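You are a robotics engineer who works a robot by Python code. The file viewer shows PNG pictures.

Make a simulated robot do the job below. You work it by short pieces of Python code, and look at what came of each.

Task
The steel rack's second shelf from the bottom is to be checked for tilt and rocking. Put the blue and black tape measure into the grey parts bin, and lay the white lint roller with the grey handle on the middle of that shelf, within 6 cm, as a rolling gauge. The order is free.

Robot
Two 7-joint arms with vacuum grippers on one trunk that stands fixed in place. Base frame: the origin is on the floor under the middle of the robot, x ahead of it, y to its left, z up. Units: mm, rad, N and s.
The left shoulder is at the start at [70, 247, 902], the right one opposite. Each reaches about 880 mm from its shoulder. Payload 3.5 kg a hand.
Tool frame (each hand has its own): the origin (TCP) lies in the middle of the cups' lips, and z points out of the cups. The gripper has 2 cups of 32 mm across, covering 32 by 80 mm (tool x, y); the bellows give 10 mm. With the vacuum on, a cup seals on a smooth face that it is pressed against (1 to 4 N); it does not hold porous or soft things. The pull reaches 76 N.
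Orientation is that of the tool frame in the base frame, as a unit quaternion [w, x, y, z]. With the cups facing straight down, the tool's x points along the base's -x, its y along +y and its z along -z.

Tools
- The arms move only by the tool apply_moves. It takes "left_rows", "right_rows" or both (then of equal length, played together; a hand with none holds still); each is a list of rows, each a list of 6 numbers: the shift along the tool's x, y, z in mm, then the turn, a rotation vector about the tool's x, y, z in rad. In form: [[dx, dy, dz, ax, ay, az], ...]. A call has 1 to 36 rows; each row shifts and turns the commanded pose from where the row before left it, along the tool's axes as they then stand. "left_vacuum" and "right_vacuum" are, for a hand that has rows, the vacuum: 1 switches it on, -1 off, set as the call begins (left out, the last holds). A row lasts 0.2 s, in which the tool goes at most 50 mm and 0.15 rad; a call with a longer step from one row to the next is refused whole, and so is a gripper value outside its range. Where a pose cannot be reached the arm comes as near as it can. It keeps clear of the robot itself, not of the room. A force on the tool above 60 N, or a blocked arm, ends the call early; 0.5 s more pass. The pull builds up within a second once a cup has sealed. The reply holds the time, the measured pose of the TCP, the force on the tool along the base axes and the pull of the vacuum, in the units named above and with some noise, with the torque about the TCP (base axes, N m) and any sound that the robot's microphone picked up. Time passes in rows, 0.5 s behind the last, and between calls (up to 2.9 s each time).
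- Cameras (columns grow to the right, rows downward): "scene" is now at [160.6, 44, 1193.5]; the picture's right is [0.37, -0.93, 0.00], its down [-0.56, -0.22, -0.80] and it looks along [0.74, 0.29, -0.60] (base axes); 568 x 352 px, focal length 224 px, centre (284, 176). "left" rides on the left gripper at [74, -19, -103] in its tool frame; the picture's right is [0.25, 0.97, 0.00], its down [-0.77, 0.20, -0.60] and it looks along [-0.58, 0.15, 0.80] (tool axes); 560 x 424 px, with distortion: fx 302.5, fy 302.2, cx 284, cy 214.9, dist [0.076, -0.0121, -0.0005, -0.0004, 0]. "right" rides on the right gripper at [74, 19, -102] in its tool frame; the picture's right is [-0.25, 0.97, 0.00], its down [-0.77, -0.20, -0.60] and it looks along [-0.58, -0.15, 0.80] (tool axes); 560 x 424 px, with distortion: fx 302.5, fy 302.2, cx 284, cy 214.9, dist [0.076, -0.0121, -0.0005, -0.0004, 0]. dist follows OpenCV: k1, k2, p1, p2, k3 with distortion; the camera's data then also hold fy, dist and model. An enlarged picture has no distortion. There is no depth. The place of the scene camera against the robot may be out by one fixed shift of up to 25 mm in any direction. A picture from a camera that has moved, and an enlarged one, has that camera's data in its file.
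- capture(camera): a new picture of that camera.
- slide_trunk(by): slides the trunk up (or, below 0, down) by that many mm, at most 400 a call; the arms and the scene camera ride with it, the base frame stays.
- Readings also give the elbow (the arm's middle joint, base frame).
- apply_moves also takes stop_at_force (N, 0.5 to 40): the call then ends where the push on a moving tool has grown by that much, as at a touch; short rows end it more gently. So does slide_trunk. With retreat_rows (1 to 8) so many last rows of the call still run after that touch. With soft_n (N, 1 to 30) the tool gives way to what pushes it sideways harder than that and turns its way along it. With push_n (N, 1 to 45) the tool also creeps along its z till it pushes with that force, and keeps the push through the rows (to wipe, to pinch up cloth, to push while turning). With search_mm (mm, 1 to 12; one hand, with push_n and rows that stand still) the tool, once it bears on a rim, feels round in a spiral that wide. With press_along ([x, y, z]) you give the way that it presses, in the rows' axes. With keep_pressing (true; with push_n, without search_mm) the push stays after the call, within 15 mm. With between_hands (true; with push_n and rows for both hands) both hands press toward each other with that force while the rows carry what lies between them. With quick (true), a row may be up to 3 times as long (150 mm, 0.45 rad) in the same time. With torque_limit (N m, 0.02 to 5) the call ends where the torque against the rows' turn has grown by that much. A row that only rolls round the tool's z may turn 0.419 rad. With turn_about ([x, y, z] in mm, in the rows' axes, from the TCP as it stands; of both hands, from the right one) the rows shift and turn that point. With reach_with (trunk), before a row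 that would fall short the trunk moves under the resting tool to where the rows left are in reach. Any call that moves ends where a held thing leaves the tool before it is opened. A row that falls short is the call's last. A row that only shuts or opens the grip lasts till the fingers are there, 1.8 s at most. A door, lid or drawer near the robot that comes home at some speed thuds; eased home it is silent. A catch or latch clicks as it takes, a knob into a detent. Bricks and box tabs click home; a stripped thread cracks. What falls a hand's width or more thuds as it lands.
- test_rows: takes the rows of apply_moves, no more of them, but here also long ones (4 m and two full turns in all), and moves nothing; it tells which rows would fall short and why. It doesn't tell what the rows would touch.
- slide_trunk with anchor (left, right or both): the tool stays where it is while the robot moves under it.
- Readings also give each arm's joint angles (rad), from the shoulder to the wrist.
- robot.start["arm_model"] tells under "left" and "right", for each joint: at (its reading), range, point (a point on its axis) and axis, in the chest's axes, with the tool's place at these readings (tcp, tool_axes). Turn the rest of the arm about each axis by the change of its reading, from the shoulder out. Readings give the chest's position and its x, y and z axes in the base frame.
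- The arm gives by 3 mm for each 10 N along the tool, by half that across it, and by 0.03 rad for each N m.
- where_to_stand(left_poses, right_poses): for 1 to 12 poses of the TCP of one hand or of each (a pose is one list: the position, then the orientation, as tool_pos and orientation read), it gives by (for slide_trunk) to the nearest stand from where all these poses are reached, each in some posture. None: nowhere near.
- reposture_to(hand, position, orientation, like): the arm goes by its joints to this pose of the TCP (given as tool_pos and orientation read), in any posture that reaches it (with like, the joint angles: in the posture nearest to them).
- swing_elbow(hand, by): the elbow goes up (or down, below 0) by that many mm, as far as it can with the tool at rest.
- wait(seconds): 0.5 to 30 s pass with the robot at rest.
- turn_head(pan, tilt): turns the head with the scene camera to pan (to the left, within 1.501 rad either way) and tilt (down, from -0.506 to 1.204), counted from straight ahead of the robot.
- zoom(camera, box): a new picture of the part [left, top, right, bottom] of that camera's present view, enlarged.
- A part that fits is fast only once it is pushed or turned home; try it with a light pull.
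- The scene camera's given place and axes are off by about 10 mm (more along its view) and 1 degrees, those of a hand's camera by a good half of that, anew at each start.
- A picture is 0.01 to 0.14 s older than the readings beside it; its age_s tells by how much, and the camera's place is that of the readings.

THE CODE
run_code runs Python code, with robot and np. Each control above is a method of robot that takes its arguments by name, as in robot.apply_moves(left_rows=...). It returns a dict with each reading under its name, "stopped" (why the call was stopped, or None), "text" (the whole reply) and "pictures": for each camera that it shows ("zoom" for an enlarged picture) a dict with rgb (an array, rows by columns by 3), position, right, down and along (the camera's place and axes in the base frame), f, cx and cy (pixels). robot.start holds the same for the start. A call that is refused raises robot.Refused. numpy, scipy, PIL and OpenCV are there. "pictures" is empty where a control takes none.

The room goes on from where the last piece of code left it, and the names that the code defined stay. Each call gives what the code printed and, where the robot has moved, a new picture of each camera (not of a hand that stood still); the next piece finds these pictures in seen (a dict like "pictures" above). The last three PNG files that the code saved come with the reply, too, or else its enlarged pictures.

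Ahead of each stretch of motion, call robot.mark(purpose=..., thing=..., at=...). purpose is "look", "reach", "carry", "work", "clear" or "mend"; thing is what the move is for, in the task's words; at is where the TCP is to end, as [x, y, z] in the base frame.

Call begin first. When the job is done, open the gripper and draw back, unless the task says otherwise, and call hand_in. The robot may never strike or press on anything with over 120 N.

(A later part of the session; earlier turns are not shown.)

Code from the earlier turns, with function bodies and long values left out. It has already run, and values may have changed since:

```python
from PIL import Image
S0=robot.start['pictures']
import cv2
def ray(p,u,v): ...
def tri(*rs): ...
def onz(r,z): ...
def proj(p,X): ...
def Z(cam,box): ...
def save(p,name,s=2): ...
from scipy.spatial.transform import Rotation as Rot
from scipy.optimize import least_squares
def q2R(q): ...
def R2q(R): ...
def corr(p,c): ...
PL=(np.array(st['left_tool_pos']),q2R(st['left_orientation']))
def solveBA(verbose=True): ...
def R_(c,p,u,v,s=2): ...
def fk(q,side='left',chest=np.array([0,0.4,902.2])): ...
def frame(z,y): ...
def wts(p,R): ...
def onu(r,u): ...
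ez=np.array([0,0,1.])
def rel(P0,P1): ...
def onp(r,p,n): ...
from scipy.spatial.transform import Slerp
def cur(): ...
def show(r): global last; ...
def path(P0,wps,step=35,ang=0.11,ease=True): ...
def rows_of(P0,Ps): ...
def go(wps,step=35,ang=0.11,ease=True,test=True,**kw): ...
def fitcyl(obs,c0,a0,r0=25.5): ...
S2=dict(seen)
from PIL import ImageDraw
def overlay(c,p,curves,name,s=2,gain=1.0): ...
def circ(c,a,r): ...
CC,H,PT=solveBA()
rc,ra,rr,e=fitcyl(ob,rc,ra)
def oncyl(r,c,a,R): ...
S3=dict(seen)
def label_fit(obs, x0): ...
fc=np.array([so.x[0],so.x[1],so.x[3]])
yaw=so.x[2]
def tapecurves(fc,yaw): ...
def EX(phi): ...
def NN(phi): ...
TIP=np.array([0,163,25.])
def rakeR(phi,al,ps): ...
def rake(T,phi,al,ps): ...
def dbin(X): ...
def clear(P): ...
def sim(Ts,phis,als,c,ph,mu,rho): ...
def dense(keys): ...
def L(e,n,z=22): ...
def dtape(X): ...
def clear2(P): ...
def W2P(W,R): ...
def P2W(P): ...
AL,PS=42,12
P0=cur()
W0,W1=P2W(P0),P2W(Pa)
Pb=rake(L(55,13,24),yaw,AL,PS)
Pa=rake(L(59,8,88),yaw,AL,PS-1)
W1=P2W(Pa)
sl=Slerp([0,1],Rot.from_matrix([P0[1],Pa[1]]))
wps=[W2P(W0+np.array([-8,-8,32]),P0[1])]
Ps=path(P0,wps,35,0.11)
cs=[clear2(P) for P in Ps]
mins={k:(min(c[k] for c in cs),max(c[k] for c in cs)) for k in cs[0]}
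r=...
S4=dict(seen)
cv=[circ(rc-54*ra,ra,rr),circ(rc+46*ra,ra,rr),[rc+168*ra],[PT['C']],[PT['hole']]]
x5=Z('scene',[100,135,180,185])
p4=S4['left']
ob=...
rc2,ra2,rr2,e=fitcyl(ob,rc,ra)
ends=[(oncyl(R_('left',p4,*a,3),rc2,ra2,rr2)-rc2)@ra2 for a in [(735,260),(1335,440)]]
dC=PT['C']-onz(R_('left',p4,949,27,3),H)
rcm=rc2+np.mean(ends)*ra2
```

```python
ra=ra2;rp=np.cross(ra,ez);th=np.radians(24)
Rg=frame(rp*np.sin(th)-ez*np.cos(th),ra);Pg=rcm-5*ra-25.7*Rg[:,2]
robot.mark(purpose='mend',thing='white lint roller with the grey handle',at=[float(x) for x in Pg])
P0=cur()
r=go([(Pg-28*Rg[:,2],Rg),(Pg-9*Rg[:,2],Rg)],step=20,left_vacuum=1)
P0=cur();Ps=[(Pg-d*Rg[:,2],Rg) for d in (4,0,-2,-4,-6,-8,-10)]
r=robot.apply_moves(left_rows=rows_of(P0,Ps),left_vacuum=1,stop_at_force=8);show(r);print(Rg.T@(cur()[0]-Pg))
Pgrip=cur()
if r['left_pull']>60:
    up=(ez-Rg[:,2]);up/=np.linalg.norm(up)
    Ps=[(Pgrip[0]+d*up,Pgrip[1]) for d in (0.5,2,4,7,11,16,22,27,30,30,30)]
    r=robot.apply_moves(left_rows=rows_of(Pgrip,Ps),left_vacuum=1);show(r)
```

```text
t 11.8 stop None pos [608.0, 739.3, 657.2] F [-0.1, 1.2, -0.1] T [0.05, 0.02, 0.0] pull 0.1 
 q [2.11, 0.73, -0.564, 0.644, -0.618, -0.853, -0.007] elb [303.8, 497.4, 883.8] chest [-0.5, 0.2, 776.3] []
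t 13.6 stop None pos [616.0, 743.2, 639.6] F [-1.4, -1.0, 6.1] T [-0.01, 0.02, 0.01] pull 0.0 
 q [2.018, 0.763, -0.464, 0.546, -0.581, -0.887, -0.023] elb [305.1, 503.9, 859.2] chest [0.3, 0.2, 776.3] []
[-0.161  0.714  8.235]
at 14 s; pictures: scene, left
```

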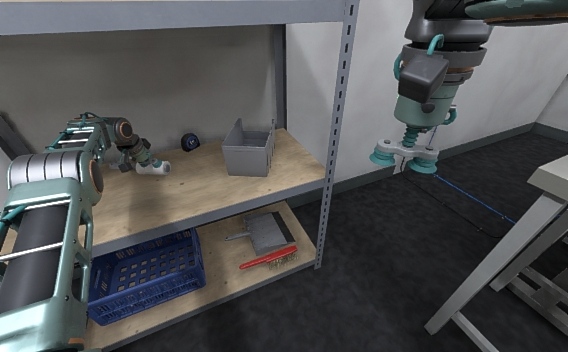

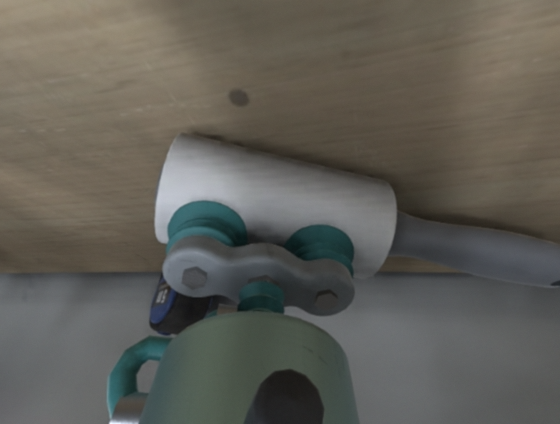

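```python
S5=dict(seen);P5=cur()
x6=Z('scene',[118,142,182,182])
cv=[circ(rcm-50*ra,ra,25.7),circ(rcm+50*ra,ra,25.7),[PT['C']]]
overlay('left',S5['left'],cv,'a.png',3,1.3);overlay('scene',x6,cv,'b.png',2,1.3)
print(r['text'])
```

```text
t: 13.6
left_tool_pos: [616.0, 743.2, 639.6]
left_orientation: [0.207, -0.133, 0.969, 0.03]
left_contact_force: [-1.4, -1.0, 6.1]
left_wrist_torque: [-0.01, 0.02, 0.01]
left_pull: 0.0
left_joint angles: [2.018, 0.763, -0.464, 0.546, -0.581, -0.887, -0.023]
left_elbow: [305.1, 503.9, 859.2]
right_tool_pos: [458.5, 5.9, 917.7]
right_orientation: [0.0, 0.001, 1.0, 0.0]
right_contact_force: [0.2, 0.3, -0.1]
right_wrist_torque: [-0.02, 0.04, 0.0]
right_pull: 0.0
right_joint angles: [2.892, -0.147, 0.639, 1.388, 0.321, -1.463, 0.333]
right_elbow: [182.8, -175.7, 1109.0]
left joints allow a turn about the tool's z of: [3.142, -4.363]
trunk travel left (down, up): [-272.0, 568.0]
chest position: [0.3, 0.2, 776.3]
chest axes: [[1.0, 0.0001, 0.0004], [-0.0001, 1.0, 0.0004], [-0.0004, -0.0004, 1.0]]
head pan, tilt: [0.377, 0.649]
at 14 s; pictures: a.png, b.png
```

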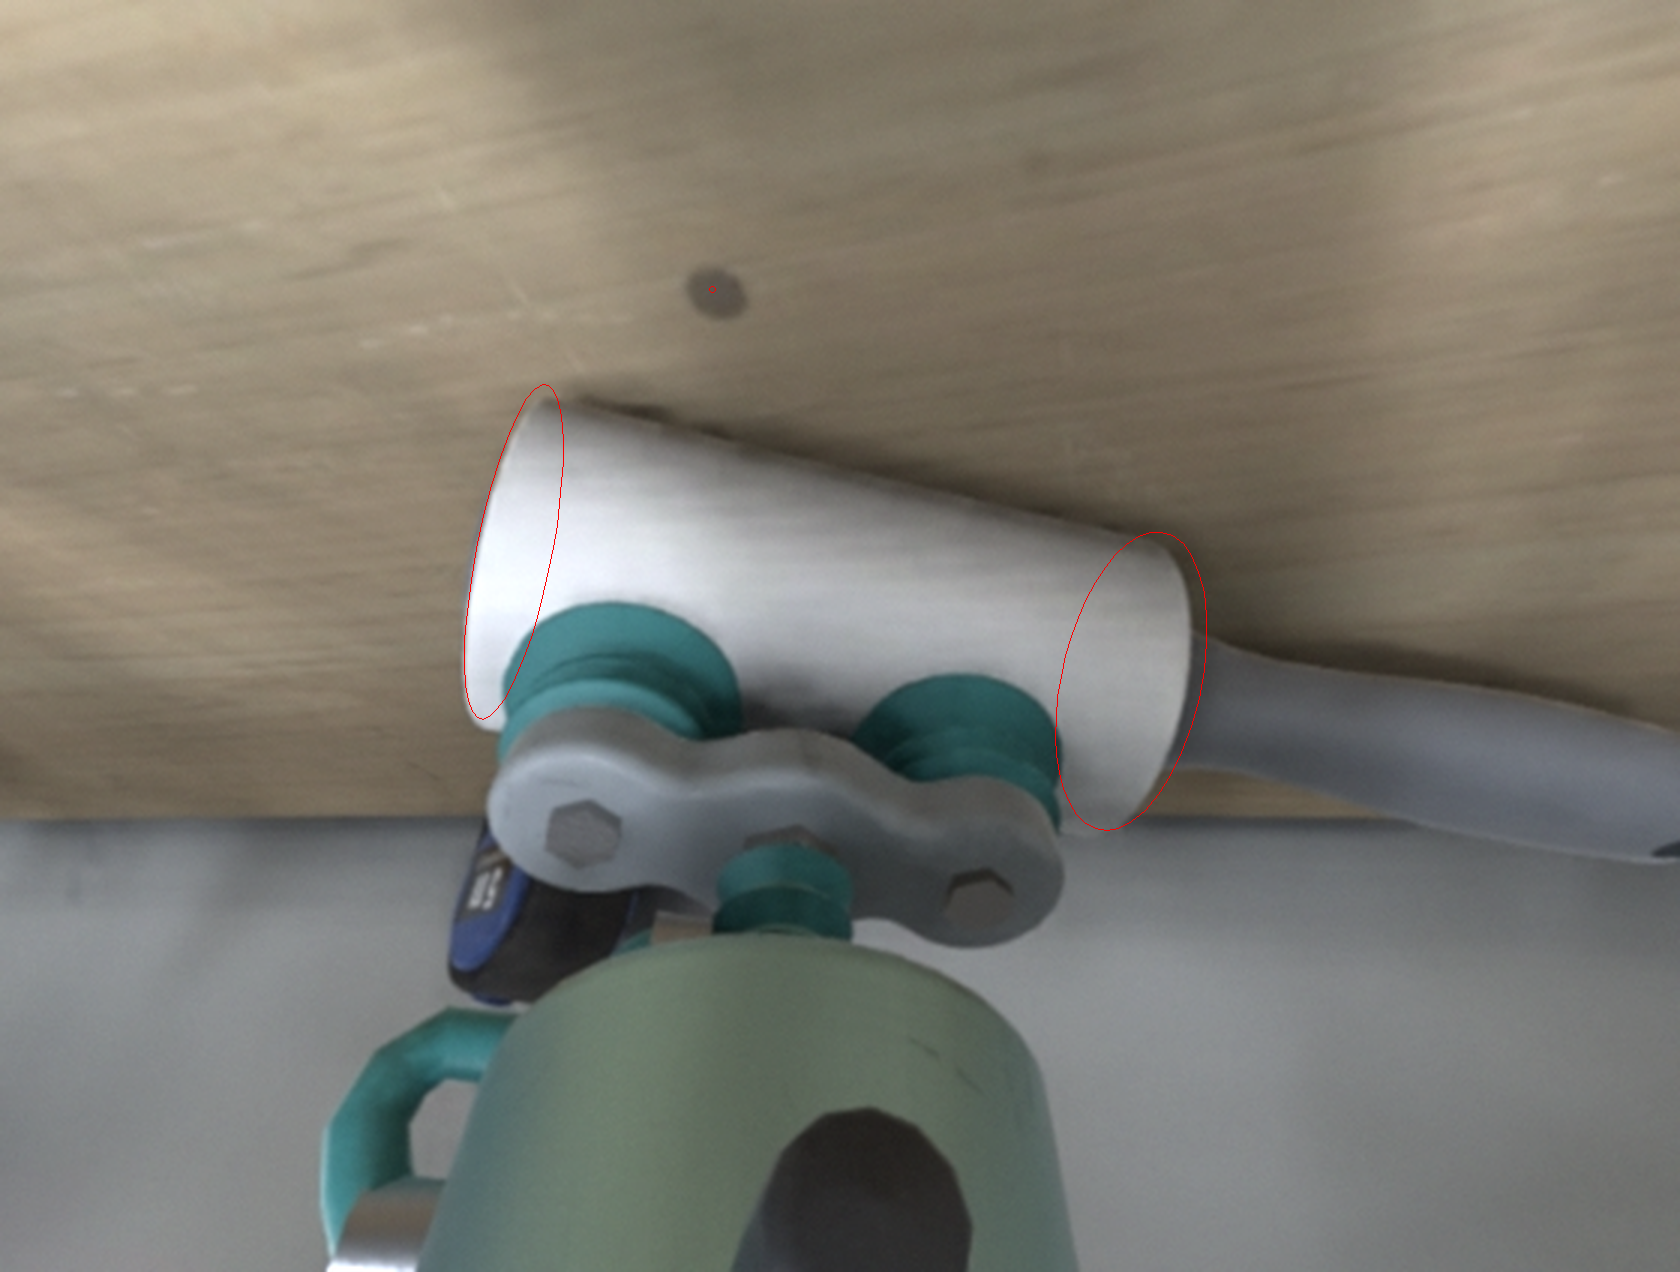

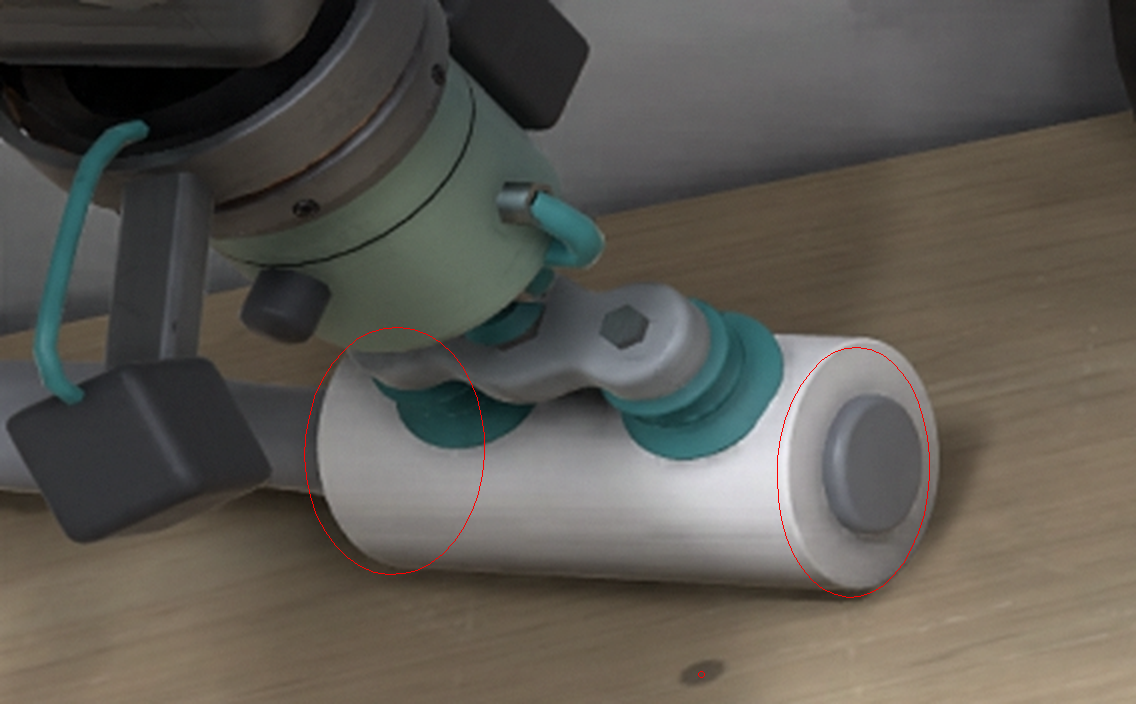

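```python
# left camera in the tool frame (calibrated, fixed)
pc=corr(S0['left'],CC['left']);CT=dict(pc);CT['position']=PL[1].T@(pc['position']-PL[0])
for k in ('right','down','along'): CT[k]=PL[1].T@pc[k]
def rt(u,v,s=3): return ray(CT,u/s,v/s)
def edge(img,u,v,w=7):
    g=img.astype(float);g=(g[:,:,2]-0.6*g[:,:,0]);col=g[:,int(u)-1:int(u)+2].mean(1);v=int(round(v));d=np.abs(np.diff(col))[v-w:v+w];i=d.argmax();i=min(max(i,2),len(d)-3)
    ww=d[i-2:i+3];return int(u)+0.5,v-w+1+(ww*np.arange(i-2,i+3)).sum()/ww.sum()
def intool(img,near,bolts,R=25.6):
    zs=[]
    for (u,v),y in zip(bolts,(-24,24)):
        X,_=tri(rt(u,v),(np.array([0,y,0.]),ez));zs.append(X[2]+26.8)
    zc=np.mean(zs)+R;out=[]
    for u,v in near:
        o,d=rt(*edge(img,u/3,v/3),1);n=np.array([d[2],0,-d[0]]);n/=np.linalg.norm(n)
        out.append(round(((o@n-R)-zc*n[2])/n[0],2))
    return np.round(zs,2),out
print('free',intool(S2['left']['rgb'],[],[(600,783),(969,849)]))
print('grip1',intool(S3['left']['rgb'],[(600,388),(750,424),(900,459),(1100,507)],[(594,797),(972,866)]))
print('grip2',intool(S5['left']['rgb'],[(600,411),(750,446),(900,482),(1100,529)],[(583,835),(980,899)]))
```

```text
free (array([0.69, 0.6 ]), [])
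grip1 (array([-1.67, -2.16]), [np.float64(-2.89), np.float64(-0.3), np.float64(-0.32), np.float64(-0.17)])
grip2 (array([-7.49, -7.25]), [np.float64(-3.24), np.float64(-3.66), np.float64(-3.83), np.float64(-1.3)])
at 14 s; pictures: none, as the robot has not moved
```

```python
Z6=[0,0,0,0,0,0]
r=robot.apply_moves(left_rows=[Z6],left_vacuum=-1);show(r)
r=robot.apply_moves(left_rows=[Z6]*3,left_vacuum=1);show(r)
if r['left_pull']<10:
    r=robot.apply_moves(left_rows=[[-1.5,0,0,0,0,0]]*4+[Z6]*2,left_vacuum=1);show(r)
```

```text
t 14.4 stop None pos [615.5, 743.1, 639.3] F [-1.3, 0.5, 4.7] T [-0.04, 0.02, -0.01] pull 0.0 
 q [2.023, 0.759, -0.471, 0.555, -0.585, -0.88, -0.021] elb [304.4, 504.9, 857.8] chest [0.2, 0.2, 776.3] []
t 15.6 stop None pos [615.7, 743.1, 639.6] F [-0.9, 0.0, 5.8] T [0.01, 0.01, -0.03] pull 0.0 
 q [2.023, 0.759, -0.473, 0.555, -0.585, -0.878, -0.021] elb [306.3, 502.7, 861.2] chest [0.3, 0.2, 776.3] []
t 16.9 stop None pos [622.3, 744.3, 641.5] F [-1.8, -1.0, 3.1] T [0.01, 0.0, -0.01] pull 0.0 
 q [1.986, 0.775, -0.407, 0.487, -0.555, -0.929, -0.037] elb [306.4, 506.1, 851.0] chest [0.4, 0.3, 776.3] []
at 17 s; pictures: scene, left
```

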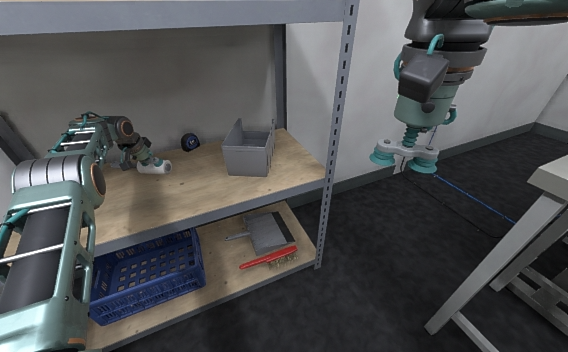

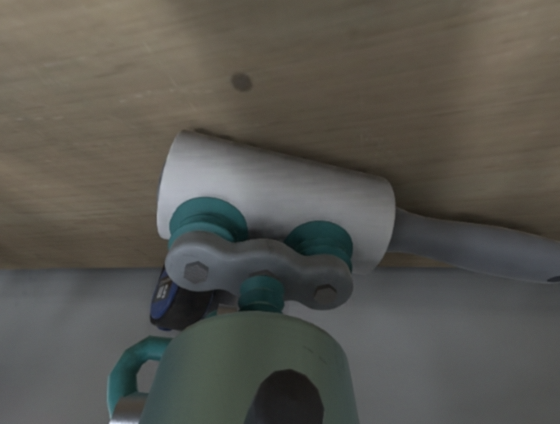

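```python
S6=dict(seen);P6=cur()
def bolts_of(img):
    out=[]
    for y in (-24,24):
        best=None
        for z in np.arange(-12,3,0.25):
            u,v=proj(CT,[0,y,-26.8+z]);g=img.astype(float).mean(2);yy,xx=np.mgrid[:g.shape[0],:g.shape[1]];d=np.hypot(xx+.5-u,yy+.5-v)
            s=g[d<10].mean()-g[(d>12)&(d<16)].mean()
            if best is None or s<best[0]: best=(s,z,u*3,v*3)
        out.append(best[2:])
    return out
def offs(img):
    g=img.astype(float);g=g[:,:,2]/(g[:,:,0]+1);near=[]
    for u in (230,260,290,320,350):
        col=g[:,u-2:u+3].mean(1);v=np.argmax(np.convolve(col>0.9,np.ones(8),'valid')[60:]>=8)+60;near.append((u*3,v*3))
    return intool(img,near,bolts_of(img)),[v//3 for u,v in near]
for S in (S3,S5,S6): print(offs(S['left']['rgb']))
x6=Z('scene',[135,148,179,176]);x7=Z('left',[140,110,410,310])
def cupc(P,z): return [circ(P[0]+P[1]@np.array([0,y,z]),P[1][:,2],16) for y in(-24,24)]+[circ(P[0]+P[1]@np.array([0,y,z+25.6]),P[1][:,1],25.6) for y in(-45,55)]
overlay('scene',x6,cupc(P6,-6),'a.png',2,1.3);overlay('left',x7,cupc(P6,-6),'b.png',2,1.3)
```

```text
((array([-1.74,  2.77]), [np.float64(-3.63), np.float64(-3.58), np.float64(-1.58), np.float64(-1.52), np.float64(-1.37)]), [np.int64(141), np.int64(149), np.int64(155), np.int64(163), np.int64(170)])
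((array([ -6.99, -10.98]), [np.float64(-2.79), np.float64(-2.63), np.float64(-0.95), np.float64(-1.1), np.float64(-1.11)]), [np.int64(149), np.int64(157), np.int64(163), np.int64(171), np.int64(178)])
((array([-4.74, -8.73]), [np.float64(-0.39), np.float64(-0.66), np.float64(-0.87), np.float64(-2.46), np.float64(-0.72)]), [np.int64(145), np.int64(153), np.int64(161), np.int64(167), np.int64(175)])
at 17 s; pictures: a.png, b.png
```

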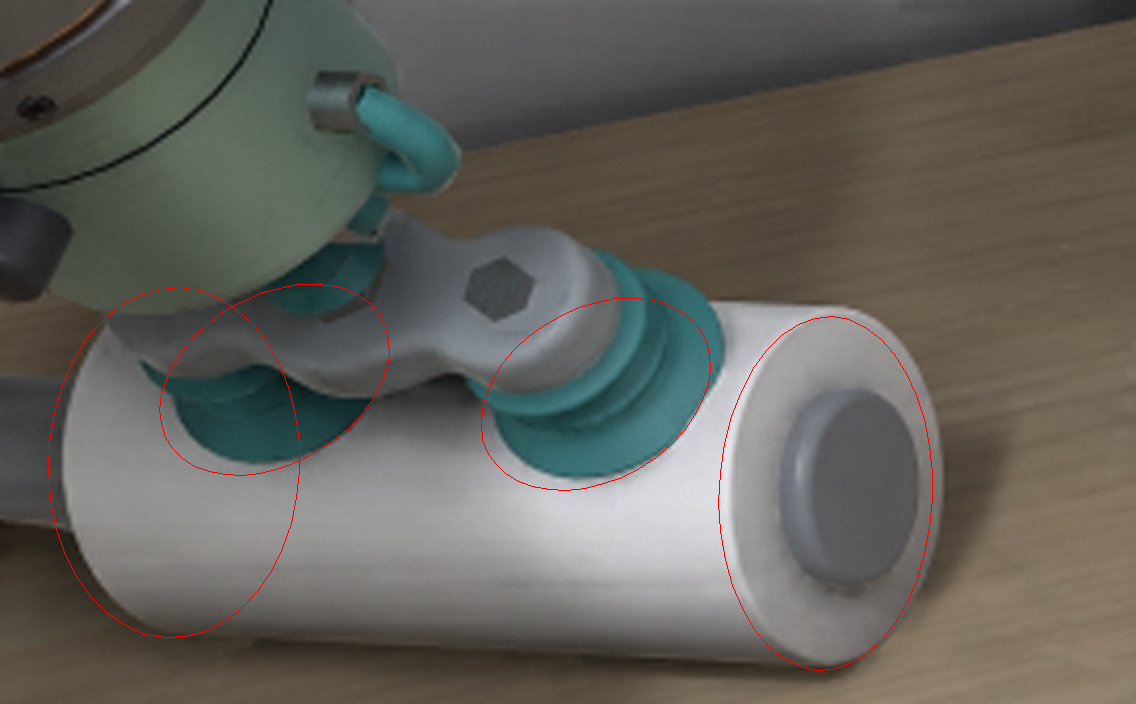

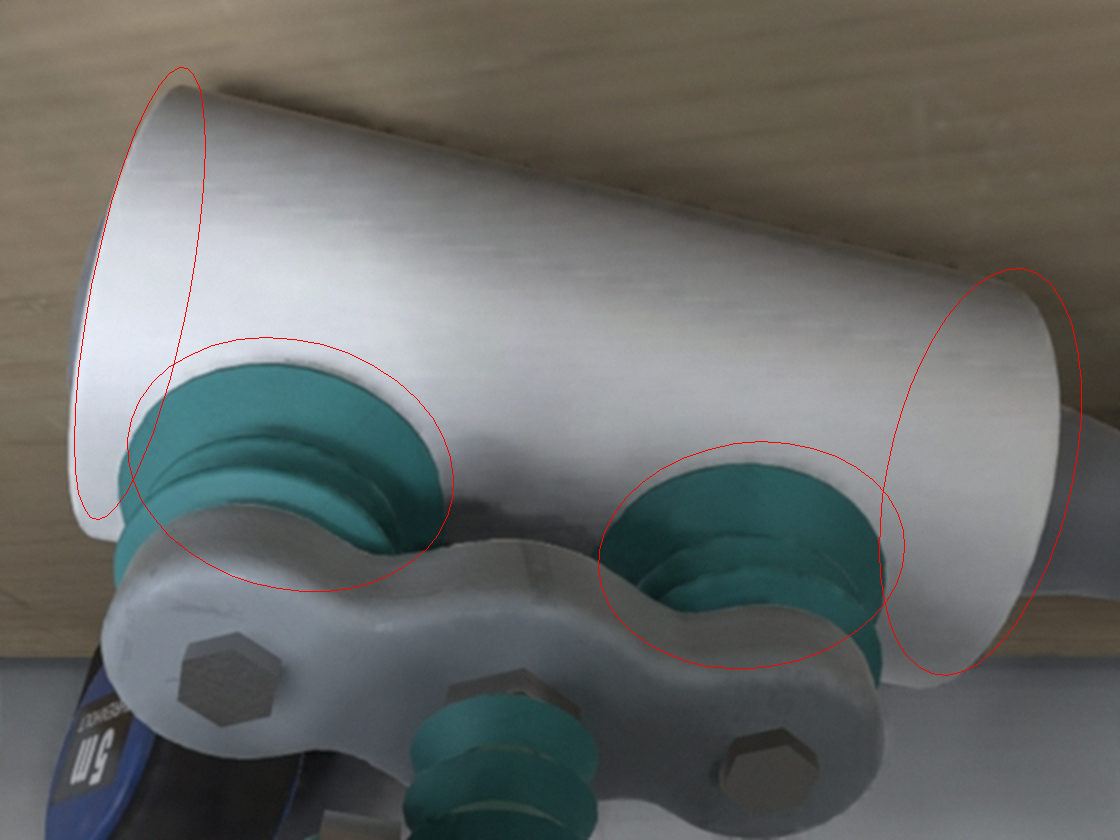

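```python
def CTz(p):
    q={k:CT[k] for k in ('position','right','down','along')};q.update({k:p[k] for k in ('f','cx','cy')});return q
def intool2(p,near,far,bolts,s=2,R=25.6):
    c=CTz(p) if 'dist' not in p else CT;zs=[]
    for (u,v),y in zip(bolts,(-24,24)):
        X,e=tri(ray(c,u/s,v/s),(np.array([0,y,0.]),ez));zs.append(X[2]+26.8)
    zc=np.mean(zs)+R;out=[]
    for pts,sg_ in ((near,1),(far,-1)):
      for u,v in pts:
        o,d=ray(c,*edge(p['rgb'],u/s,v/s,4));n=np.array([d[2],0,-d[0]]);n/=np.linalg.norm(n)
        out.append(round(float(((o@n-sg_*R)-zc*n[2])/n[0]),2))
    return np.round(zs,2),out
print(intool2(x7,[(400,137),(700,208),(950,268)],[(105,539),(900,685)],[(228,683),(771,776)]))
print(intool2(S3['left'],[(750,424),(900,459),(1100,507)],[(500,700),(1070,803)],[(594,797),(972,866)],3))
print(intool2(S5['left'],[(750,446),(900,482),(1100,529)],[(488,730),(1080,836)],[(583,835),(980,899)],3))
print(x7['position'],S6['left']['position'])
x8=Z('left',[420,190,560,296]);save(x8,'a.png')
```

```text
(array([-5.2 , -5.26]), [-0.87, -1.03, -0.81, -2.01, -1.67])
(array([-1.67, -2.16]), [-0.3, -0.32, -0.17, -1.42, -2.4])
(array([-7.49, -7.25]), [-2.91, -2.67, -1.3, -2.82, -2.04])
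[523.7 696.3 705.1] [523.7 696.3 705.1]
at 17 s; pictures: a.png
```

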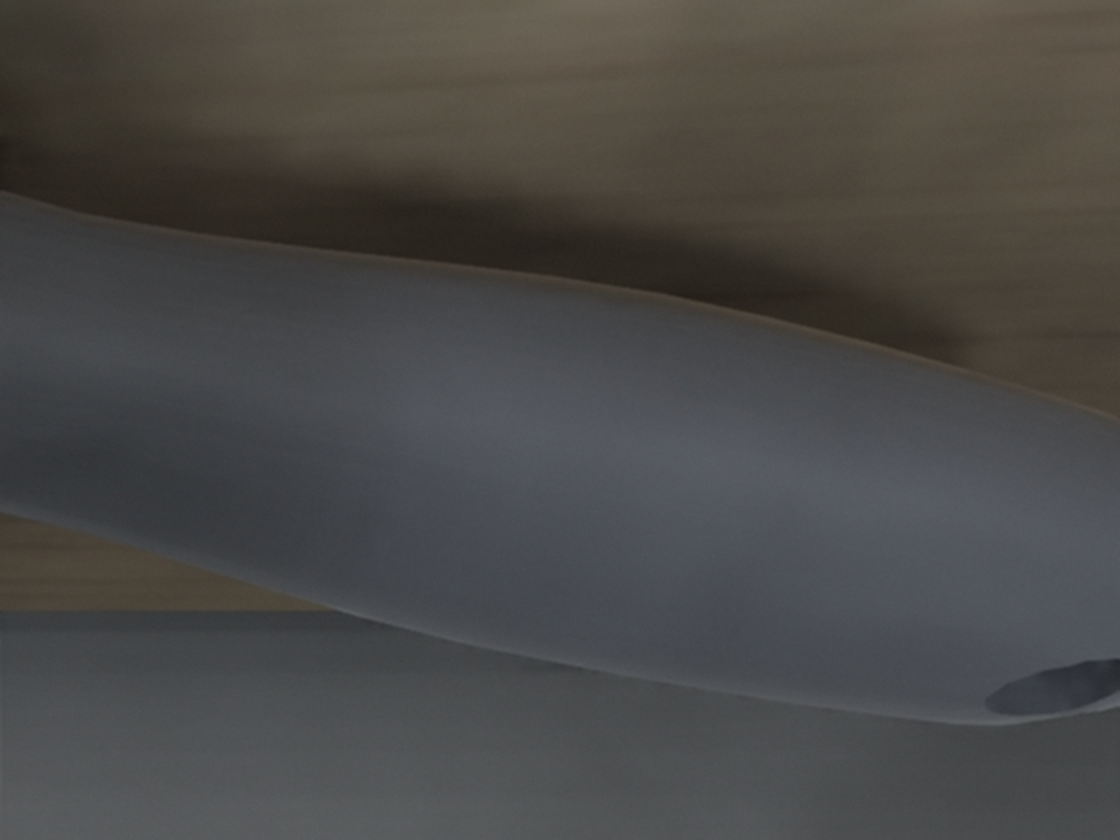

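```python
for i in range(3):
    r=robot.apply_moves(left_rows=[[-0.9,0,0.4,0,0,0]]*2,left_vacuum=1);show(r)
    if r['left_pull']>5: break
x7=Z('left',[140,110,410,310]);save(x7,'a.png')
```

```text
t 17.6 stop None pos [623.2, 745.4, 641.9] F [-1.8, -0.5, 4.9] T [-0.02, 0.01, -0.01] pull 0.0 
 q [1.97, 0.78, -0.382, 0.463, -0.543, -0.946, -0.045] elb [311.4, 507.7, 847.4] chest [0.3, 0.4, 776.3] []
t 18.5 stop None pos [625.8, 745.8, 641.0] F [-0.2, -1.2, 4.3] T [0.02, 0.03, 0.04] pull 0.0 
 q [1.953, 0.785, -0.354, 0.438, -0.527, -0.963, -0.056] elb [307.1, 508.1, 840.0] chest [0.4, 0.3, 776.3] []
t 19.2 stop None pos [628.2, 745.5, 641.8] F [0.2, -1.1, 4.5] T [0.0, 0.02, 0.01] pull 0.1 
 q [1.936, 0.789, -0.326, 0.414, -0.51, -0.983, -0.068] elb [309.8, 504.4, 836.7] chest [0.4, 0.3, 776.3] []
at 19 s; pictures: scene, left, a.png
```

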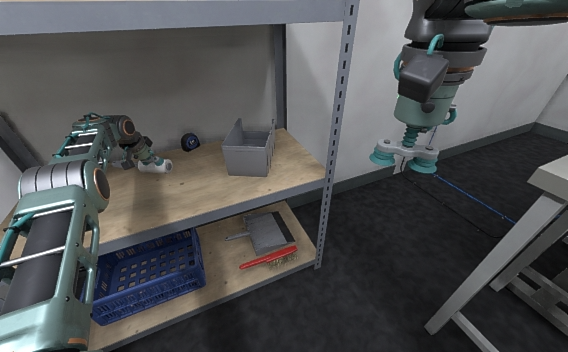

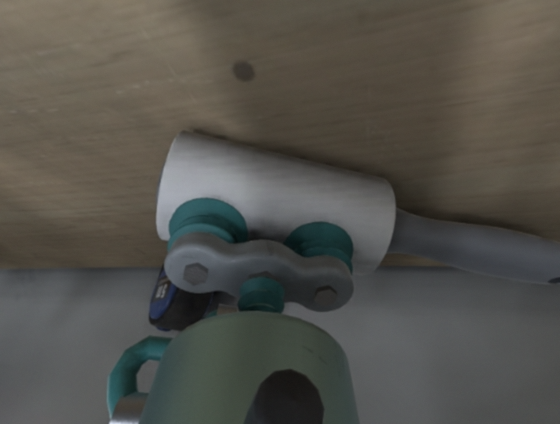

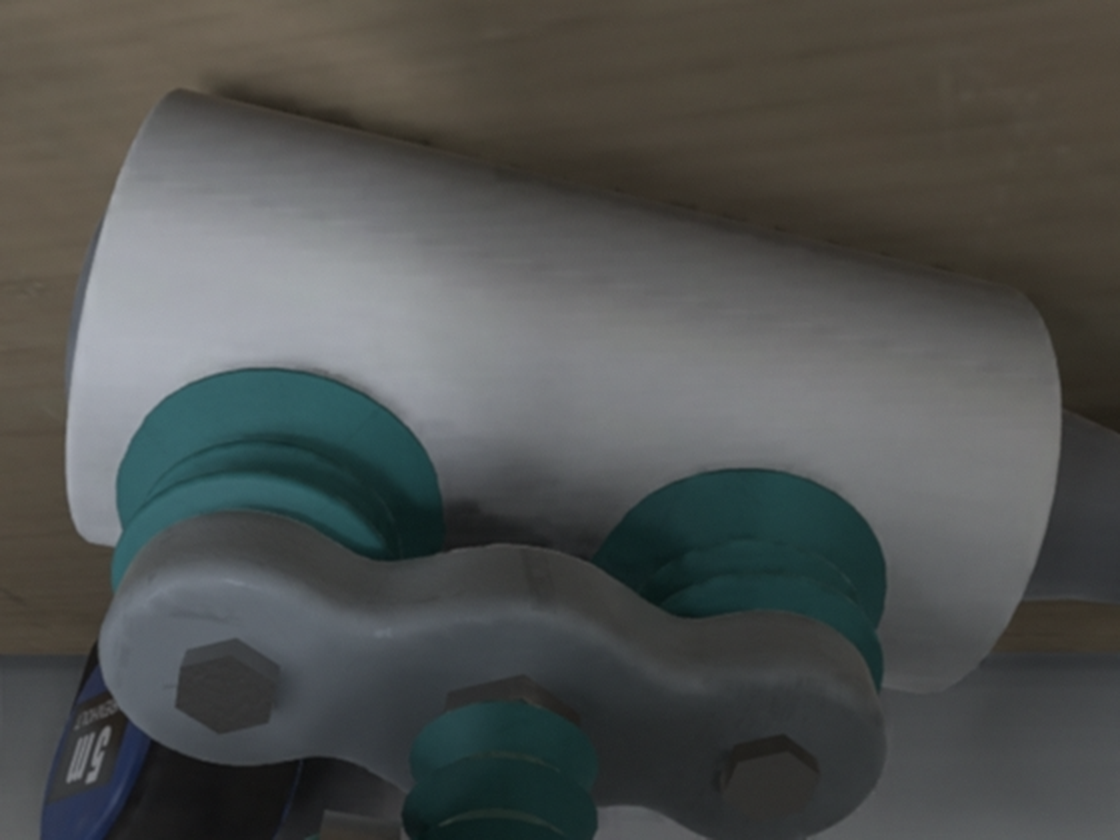

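```python
r=robot.apply_moves(left_rows=[[0,0,-3,0,0,0],[0,0,-4,0,0,0],[0,0,-6,0,0,0],[0,0,-4,0,0,0],Z6],left_vacuum=-1);show(r)
x9=Z('left',[140,100,410,300]);save(x9,'a.png');x10=Z('scene',[135,148,179,176]);save(x10,'b.png')
```

```text
t 20.4 stop None pos [623.3, 744.5, 654.5] F [0.9, -0.6, 0.7] T [0.01, 0.0, 0.02] pull 0.1 
 q [2.011, 0.771, -0.414, 0.482, -0.555, -0.953, -0.035] elb [304.6, 506.1, 854.9] chest [0.7, 0.7, 776.3] []
at 20 s; pictures: scene, left, a.png, b.png
```

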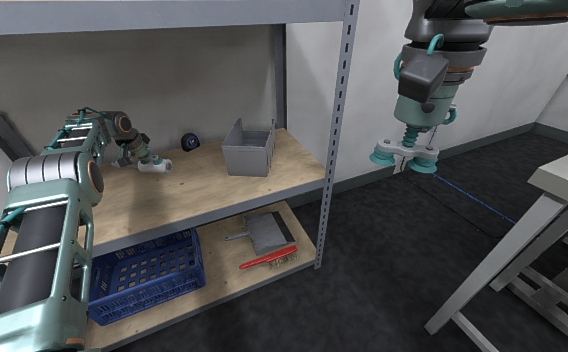

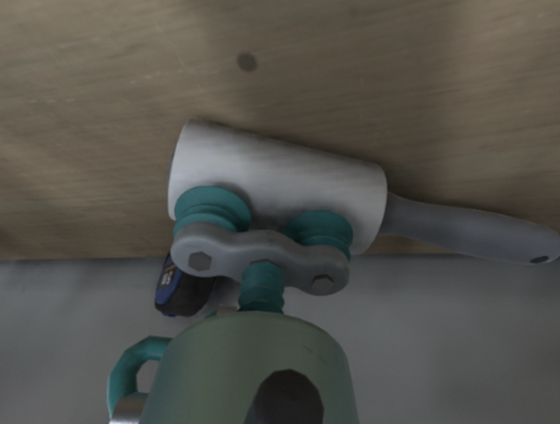

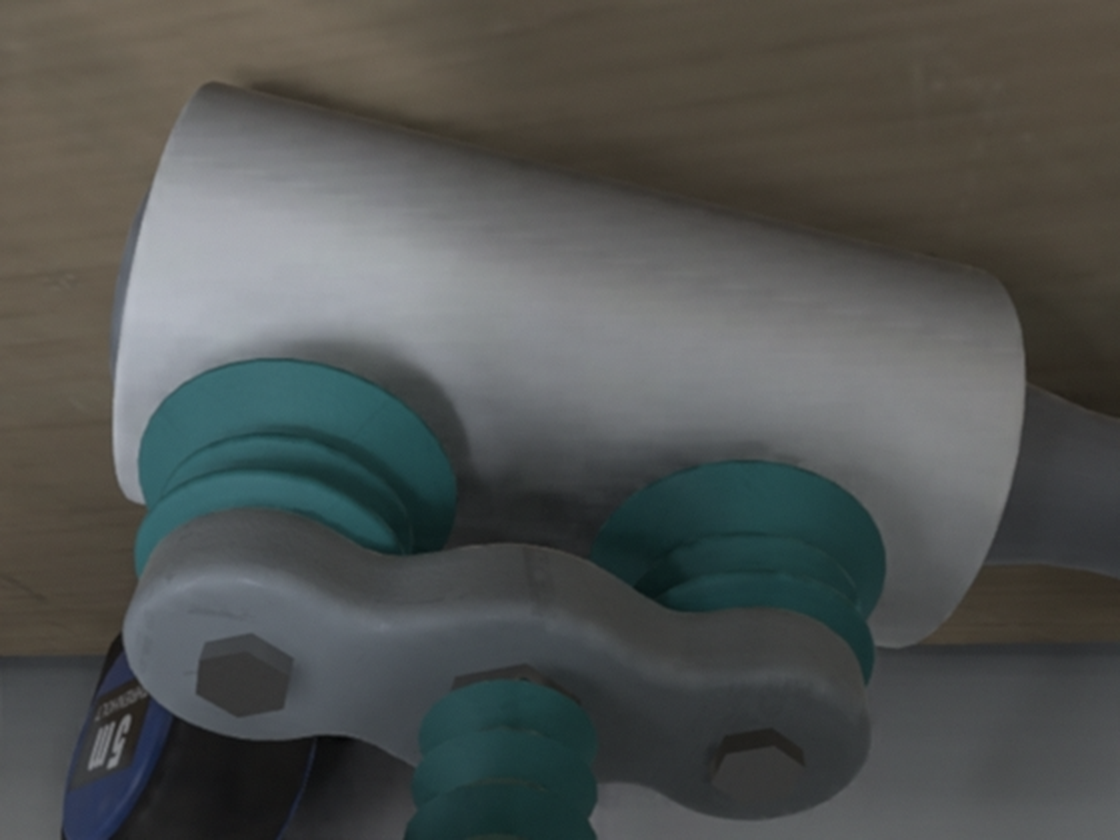

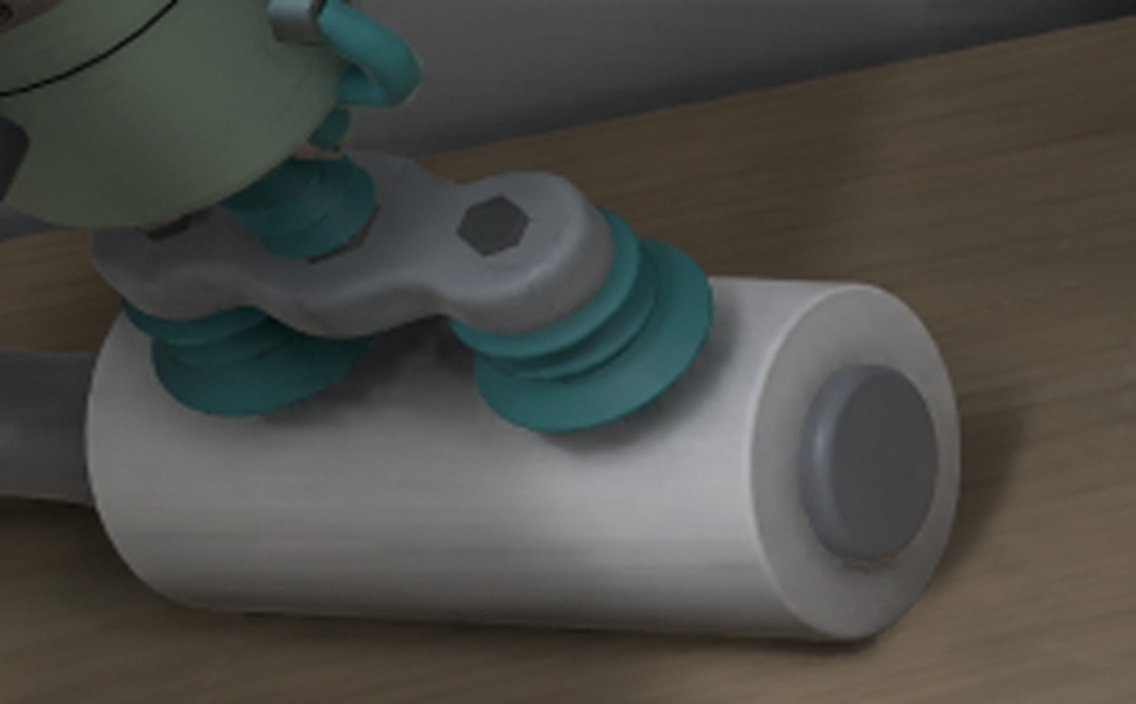

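```python
from scipy.ndimage import map_coordinates, gaussian_filter
def sil(x,R,Lr):
    c=np.array([x[0],x[1],x[2]]);a=np.array([x[3],1,x[4]]);a/=np.linalg.norm(a);o=CT['position']
    w=o-c;w-=a*(w@a);d=np.linalg.norm(w);w/=d;b=np.cross(a,w);t0=np.arccos(R/d);pts=[];tag=[]
    if b[0]<0 and b[2]<0: b=-b
    def pt(y,t): return c+y*a+R*(w*np.cos(t)+b*np.sin(t))
    for y in np.linspace(-40,40,14): pts.append((pt(y,t0),pt(y+1,t0)))
    for y in (-47.5,46,47): pts.append((pt(y,-t0),pt(y+1,-t0)))
    for t in np.linspace(-0.9,0.9,9): pts.append((pt(Lr/2,t),pt(Lr/2,t+.02)))
    for t in (-0.9,-0.75,-0.6,0.65,0.8): pts.append((pt(-Lr/2,t),pt(-Lr/2,t+.02)))
    return pts
def meas(p,x,R,Lr,w):
    c=CTz(p) if 'dist' not in p else CT;g=gaussian_filter(p['rgb'][:,:,2].astype(float)-0.3*p['rgb'][:,:,0],0.8);out=[]
    for A,B in sil(x,R,Lr):
        a,b=proj(c,A),proj(c,B);t=(b-a)/np.linalg.norm(b-a);n=np.array([-t[1],t[0]]);s=np.arange(-w,w+.01,.25)
        pr=np.mean([map_coordinates(g,[a[1]+k*t[1]+s*n[1]-.5,a[0]+k*t[0]+s*n[0]-.5],order=3) for k in(-1,0,1)],0)
        i=np.abs(np.gradient(pr)).argmax();out.append((a+s[i]*n,n))
    return c,out
def fitroll(p,x0,R=25.8,Lr=100,zfix=None,freeRL=False):
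    x=np.array(list(x0)+[R,Lr],float)
    for w in (9,5,3):
        c,m=meas(p,x,x[5],x[6],w*p['f']/620)
        def res(x):
            r=[(proj(c,A)-e)@n*620/p['f'] for (A,B),(e,n) in zip(sil(x,x[5],x[6]),m)]
            r+=[x[4]/0.004]
            if zfix is not None: r+=[(x[2]-x[5]-zfix)*10]*3
            if not freeRL: r+=[(x[5]-R)*30,(x[6]-Lr)*30]*3
            return r
        so=least_squares(res,x,loss='soft_l1',f_scale=0.7);x=so.x
    return x,so.cost
zb7=intool2(x7,[],[],[(226,691),(770,783)])[0].mean()-0.65;print(zb7)
print('g1',fitroll(S3['left'],[-1,3,23.3,0,0],zfix=-1.9-0.65,freeRL=True))
print('g2',fitroll(S5['left'],[-3,4,18,0,0],zfix=-7.4-0.65,freeRL=True))
xg,_=fitroll(x7,[-1.5,4,20,0,0],zfix=zb7,freeRL=True);print('g3',xg,_)
for nm,p,x0 in (('g1',S3['left'],[-1,3,23.3,0,0]),('g2',S5['left'],[-3,4,18,0,0]),('g2b',S6['left'],[-1.5,4,20,0,0]),('now',x9,[-1.5,3,33,0,0]),('now',seen['left'],[-1.5,3,33,0,0])):
    print(nm,fitroll(p,x0,xg[5],xg[6]))
```

```text
-6.68
g1 (array([-0.63 ,  2.879, 23.397,  0.006, -0.002, 25.947, 99.16 ]), np.float64(4.174284762914492))
g2 (array([-1.799,  4.524, 17.935,  0.003,  0.   , 25.985, 99.432]), np.float64(3.2200649795953065))
g3 [-1.094  4.394 19.182  0.     0.001 25.862 98.818] 0.8862420540729234
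g1 (array([-0.352,  2.824, 22.974,  0.006, -0.002, 25.862, 98.818]), np.float64(4.156067671317451))
g2 (array([-1.309,  4.421, 17.187,  0.003, -0.   , 25.861, 98.819]), np.float64(2.9795042991838585))
g2b (array([-1.012,  4.374, 19.767,  0.003,  0.   , 25.863, 98.818]), np.float64(3.5330078026077048))
now (array([-1.714,  4.618, 33.83 ,  0.02 ,  0.   , 25.859, 98.819]), np.float64(11.213783703106616))
now (array([-1.107,  4.556, 33.888,  0.007, -0.   , 25.86 , 98.819]), np.float64(6.094164382363466))
at 20 s; pictures: none, as the robot has not moved
```

```python
r=robot.apply_moves(left_rows=[[-1.8,2,2,0,0,0],[0,0,3,0,0,0]]+[[0,0,2,0,0,0]]*6,left_vacuum=1,stop_at_force=6);show(r)
x9=Z('left',[140,110,410,310]);print(fitroll(x9,[0,3,21,0,0],xg[5],xg[6]))
```

```text
t 22.3 stop None pos [629.7, 748.5, 641.3] F [0.0, 0.0, 2.9] T [0.02, -0.03, 0.02] pull 0.1 
 q [1.911, 0.798, -0.272, 0.37, -0.469, -1.018, -0.103] elb [306.5, 506.2, 826.3] chest [0.6, 0.5, 776.3] []
(array([-1.712,  1.44 , 21.524, -0.009,  0.003, 25.864, 98.818]), np.float64(18.71621449808938))
at 22 s; pictures: scene, left, 142_zoom.png
```

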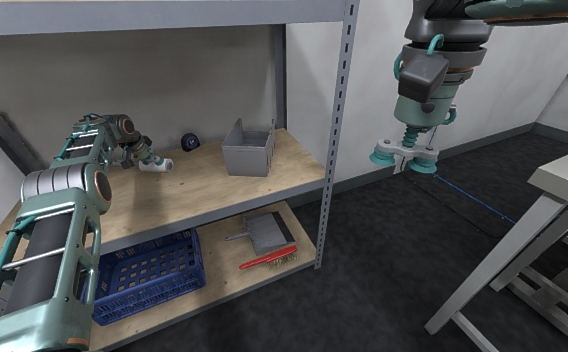

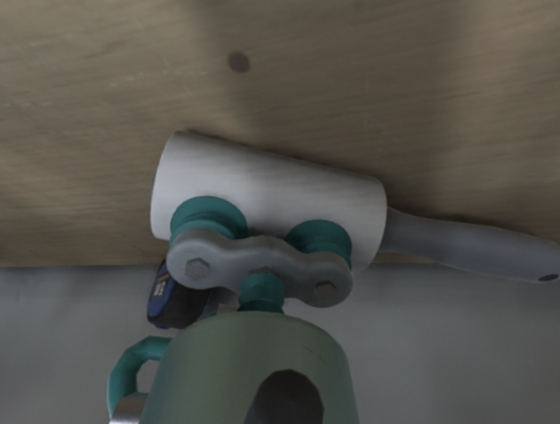

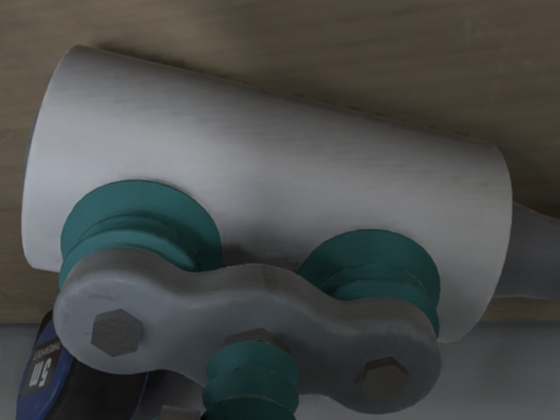

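```python
for p in (x9,seen['left']):
    x,c=fitroll(p,[-1.7,1,21.5,0,0],xg[5],xg[6]);x,c=fitroll(p,x[:5],xg[5],xg[6]);print(x,c)
P=cur();print(P[0]+P[1]@x[:3],np.degrees(np.arccos(-P[1][2,2])))
print(np.degrees(np.arccos(-q2R([0.217,-0.127,0.967,0.028])[2,2])))
x8=Z('left',[420,190,560,296]);save(x8,'a.png')
```

```text
[-2.836  1.531 21.132 -0.002 -0.    25.864 98.818] 10.286595329302177
[-3.577  1.679 21.123  0.044  0.001 25.856 98.82 ] 19.661295504463695
[640.727 753.431 623.527] 24.292662905073776
25.28869045517887
at 22 s; pictures: a.png
```

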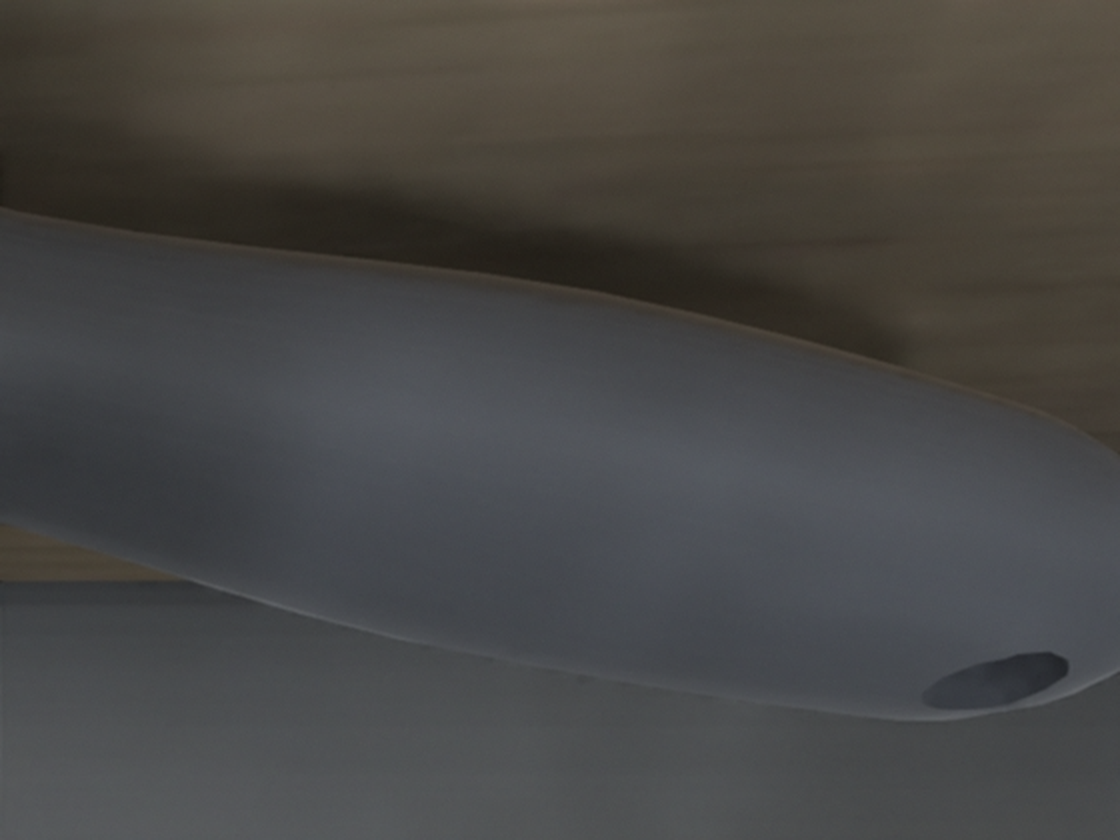

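```python
r=robot.wait(seconds=1.0);show(r)
x10=Z('left',[140,110,410,310])
a_=x9['rgb'][:,:,2].astype(np.float32);b_=x10['rgb'][:,:,2].astype(np.float32)
Image.fromarray(np.clip(128+4*(b_*a_.mean()/b_.mean()-a_),0,255).astype(np.uint8)).resize((1120,840)).save('b.png')
x,c=fitroll(x10,[-2.5,1.5,21.2,0,0],xg[5],xg[6]);print(x,c)
def ovt(p,x,name):
    im=Image.fromarray(np.clip(p['rgb']*1.4,0,255).astype(np.uint8)).resize((p['rgb'].shape[1]*2,p['rgb'].shape[0]*2),Image.LANCZOS);d=ImageDraw.Draw(im)
    for A,B in sil(x,x[5],x[6]):
        u,v=2*proj(CTz(p),A);d.ellipse([u-2,v-2,u+2,v+2],fill=(255,0,0))
    im.save(name)
ovt(x10,x,'a.png')
```

```text
t 23.4 stop None pos [628.9, 748.0, 641.9] F [0.0, 0.5, 3.7] T [-0.01, -0.02, -0.01] pull 0.1 
 q [1.911, 0.798, -0.278, 0.375, -0.473, -1.012, -0.101] elb [306.9, 506.8, 829.8] chest [0.4, 0.4, 776.3] []
[-3.29   1.562 20.487  0.     0.    25.864 98.818] 1.1182639651728177
at 23 s; pictures: scene, b.png, a.png
```

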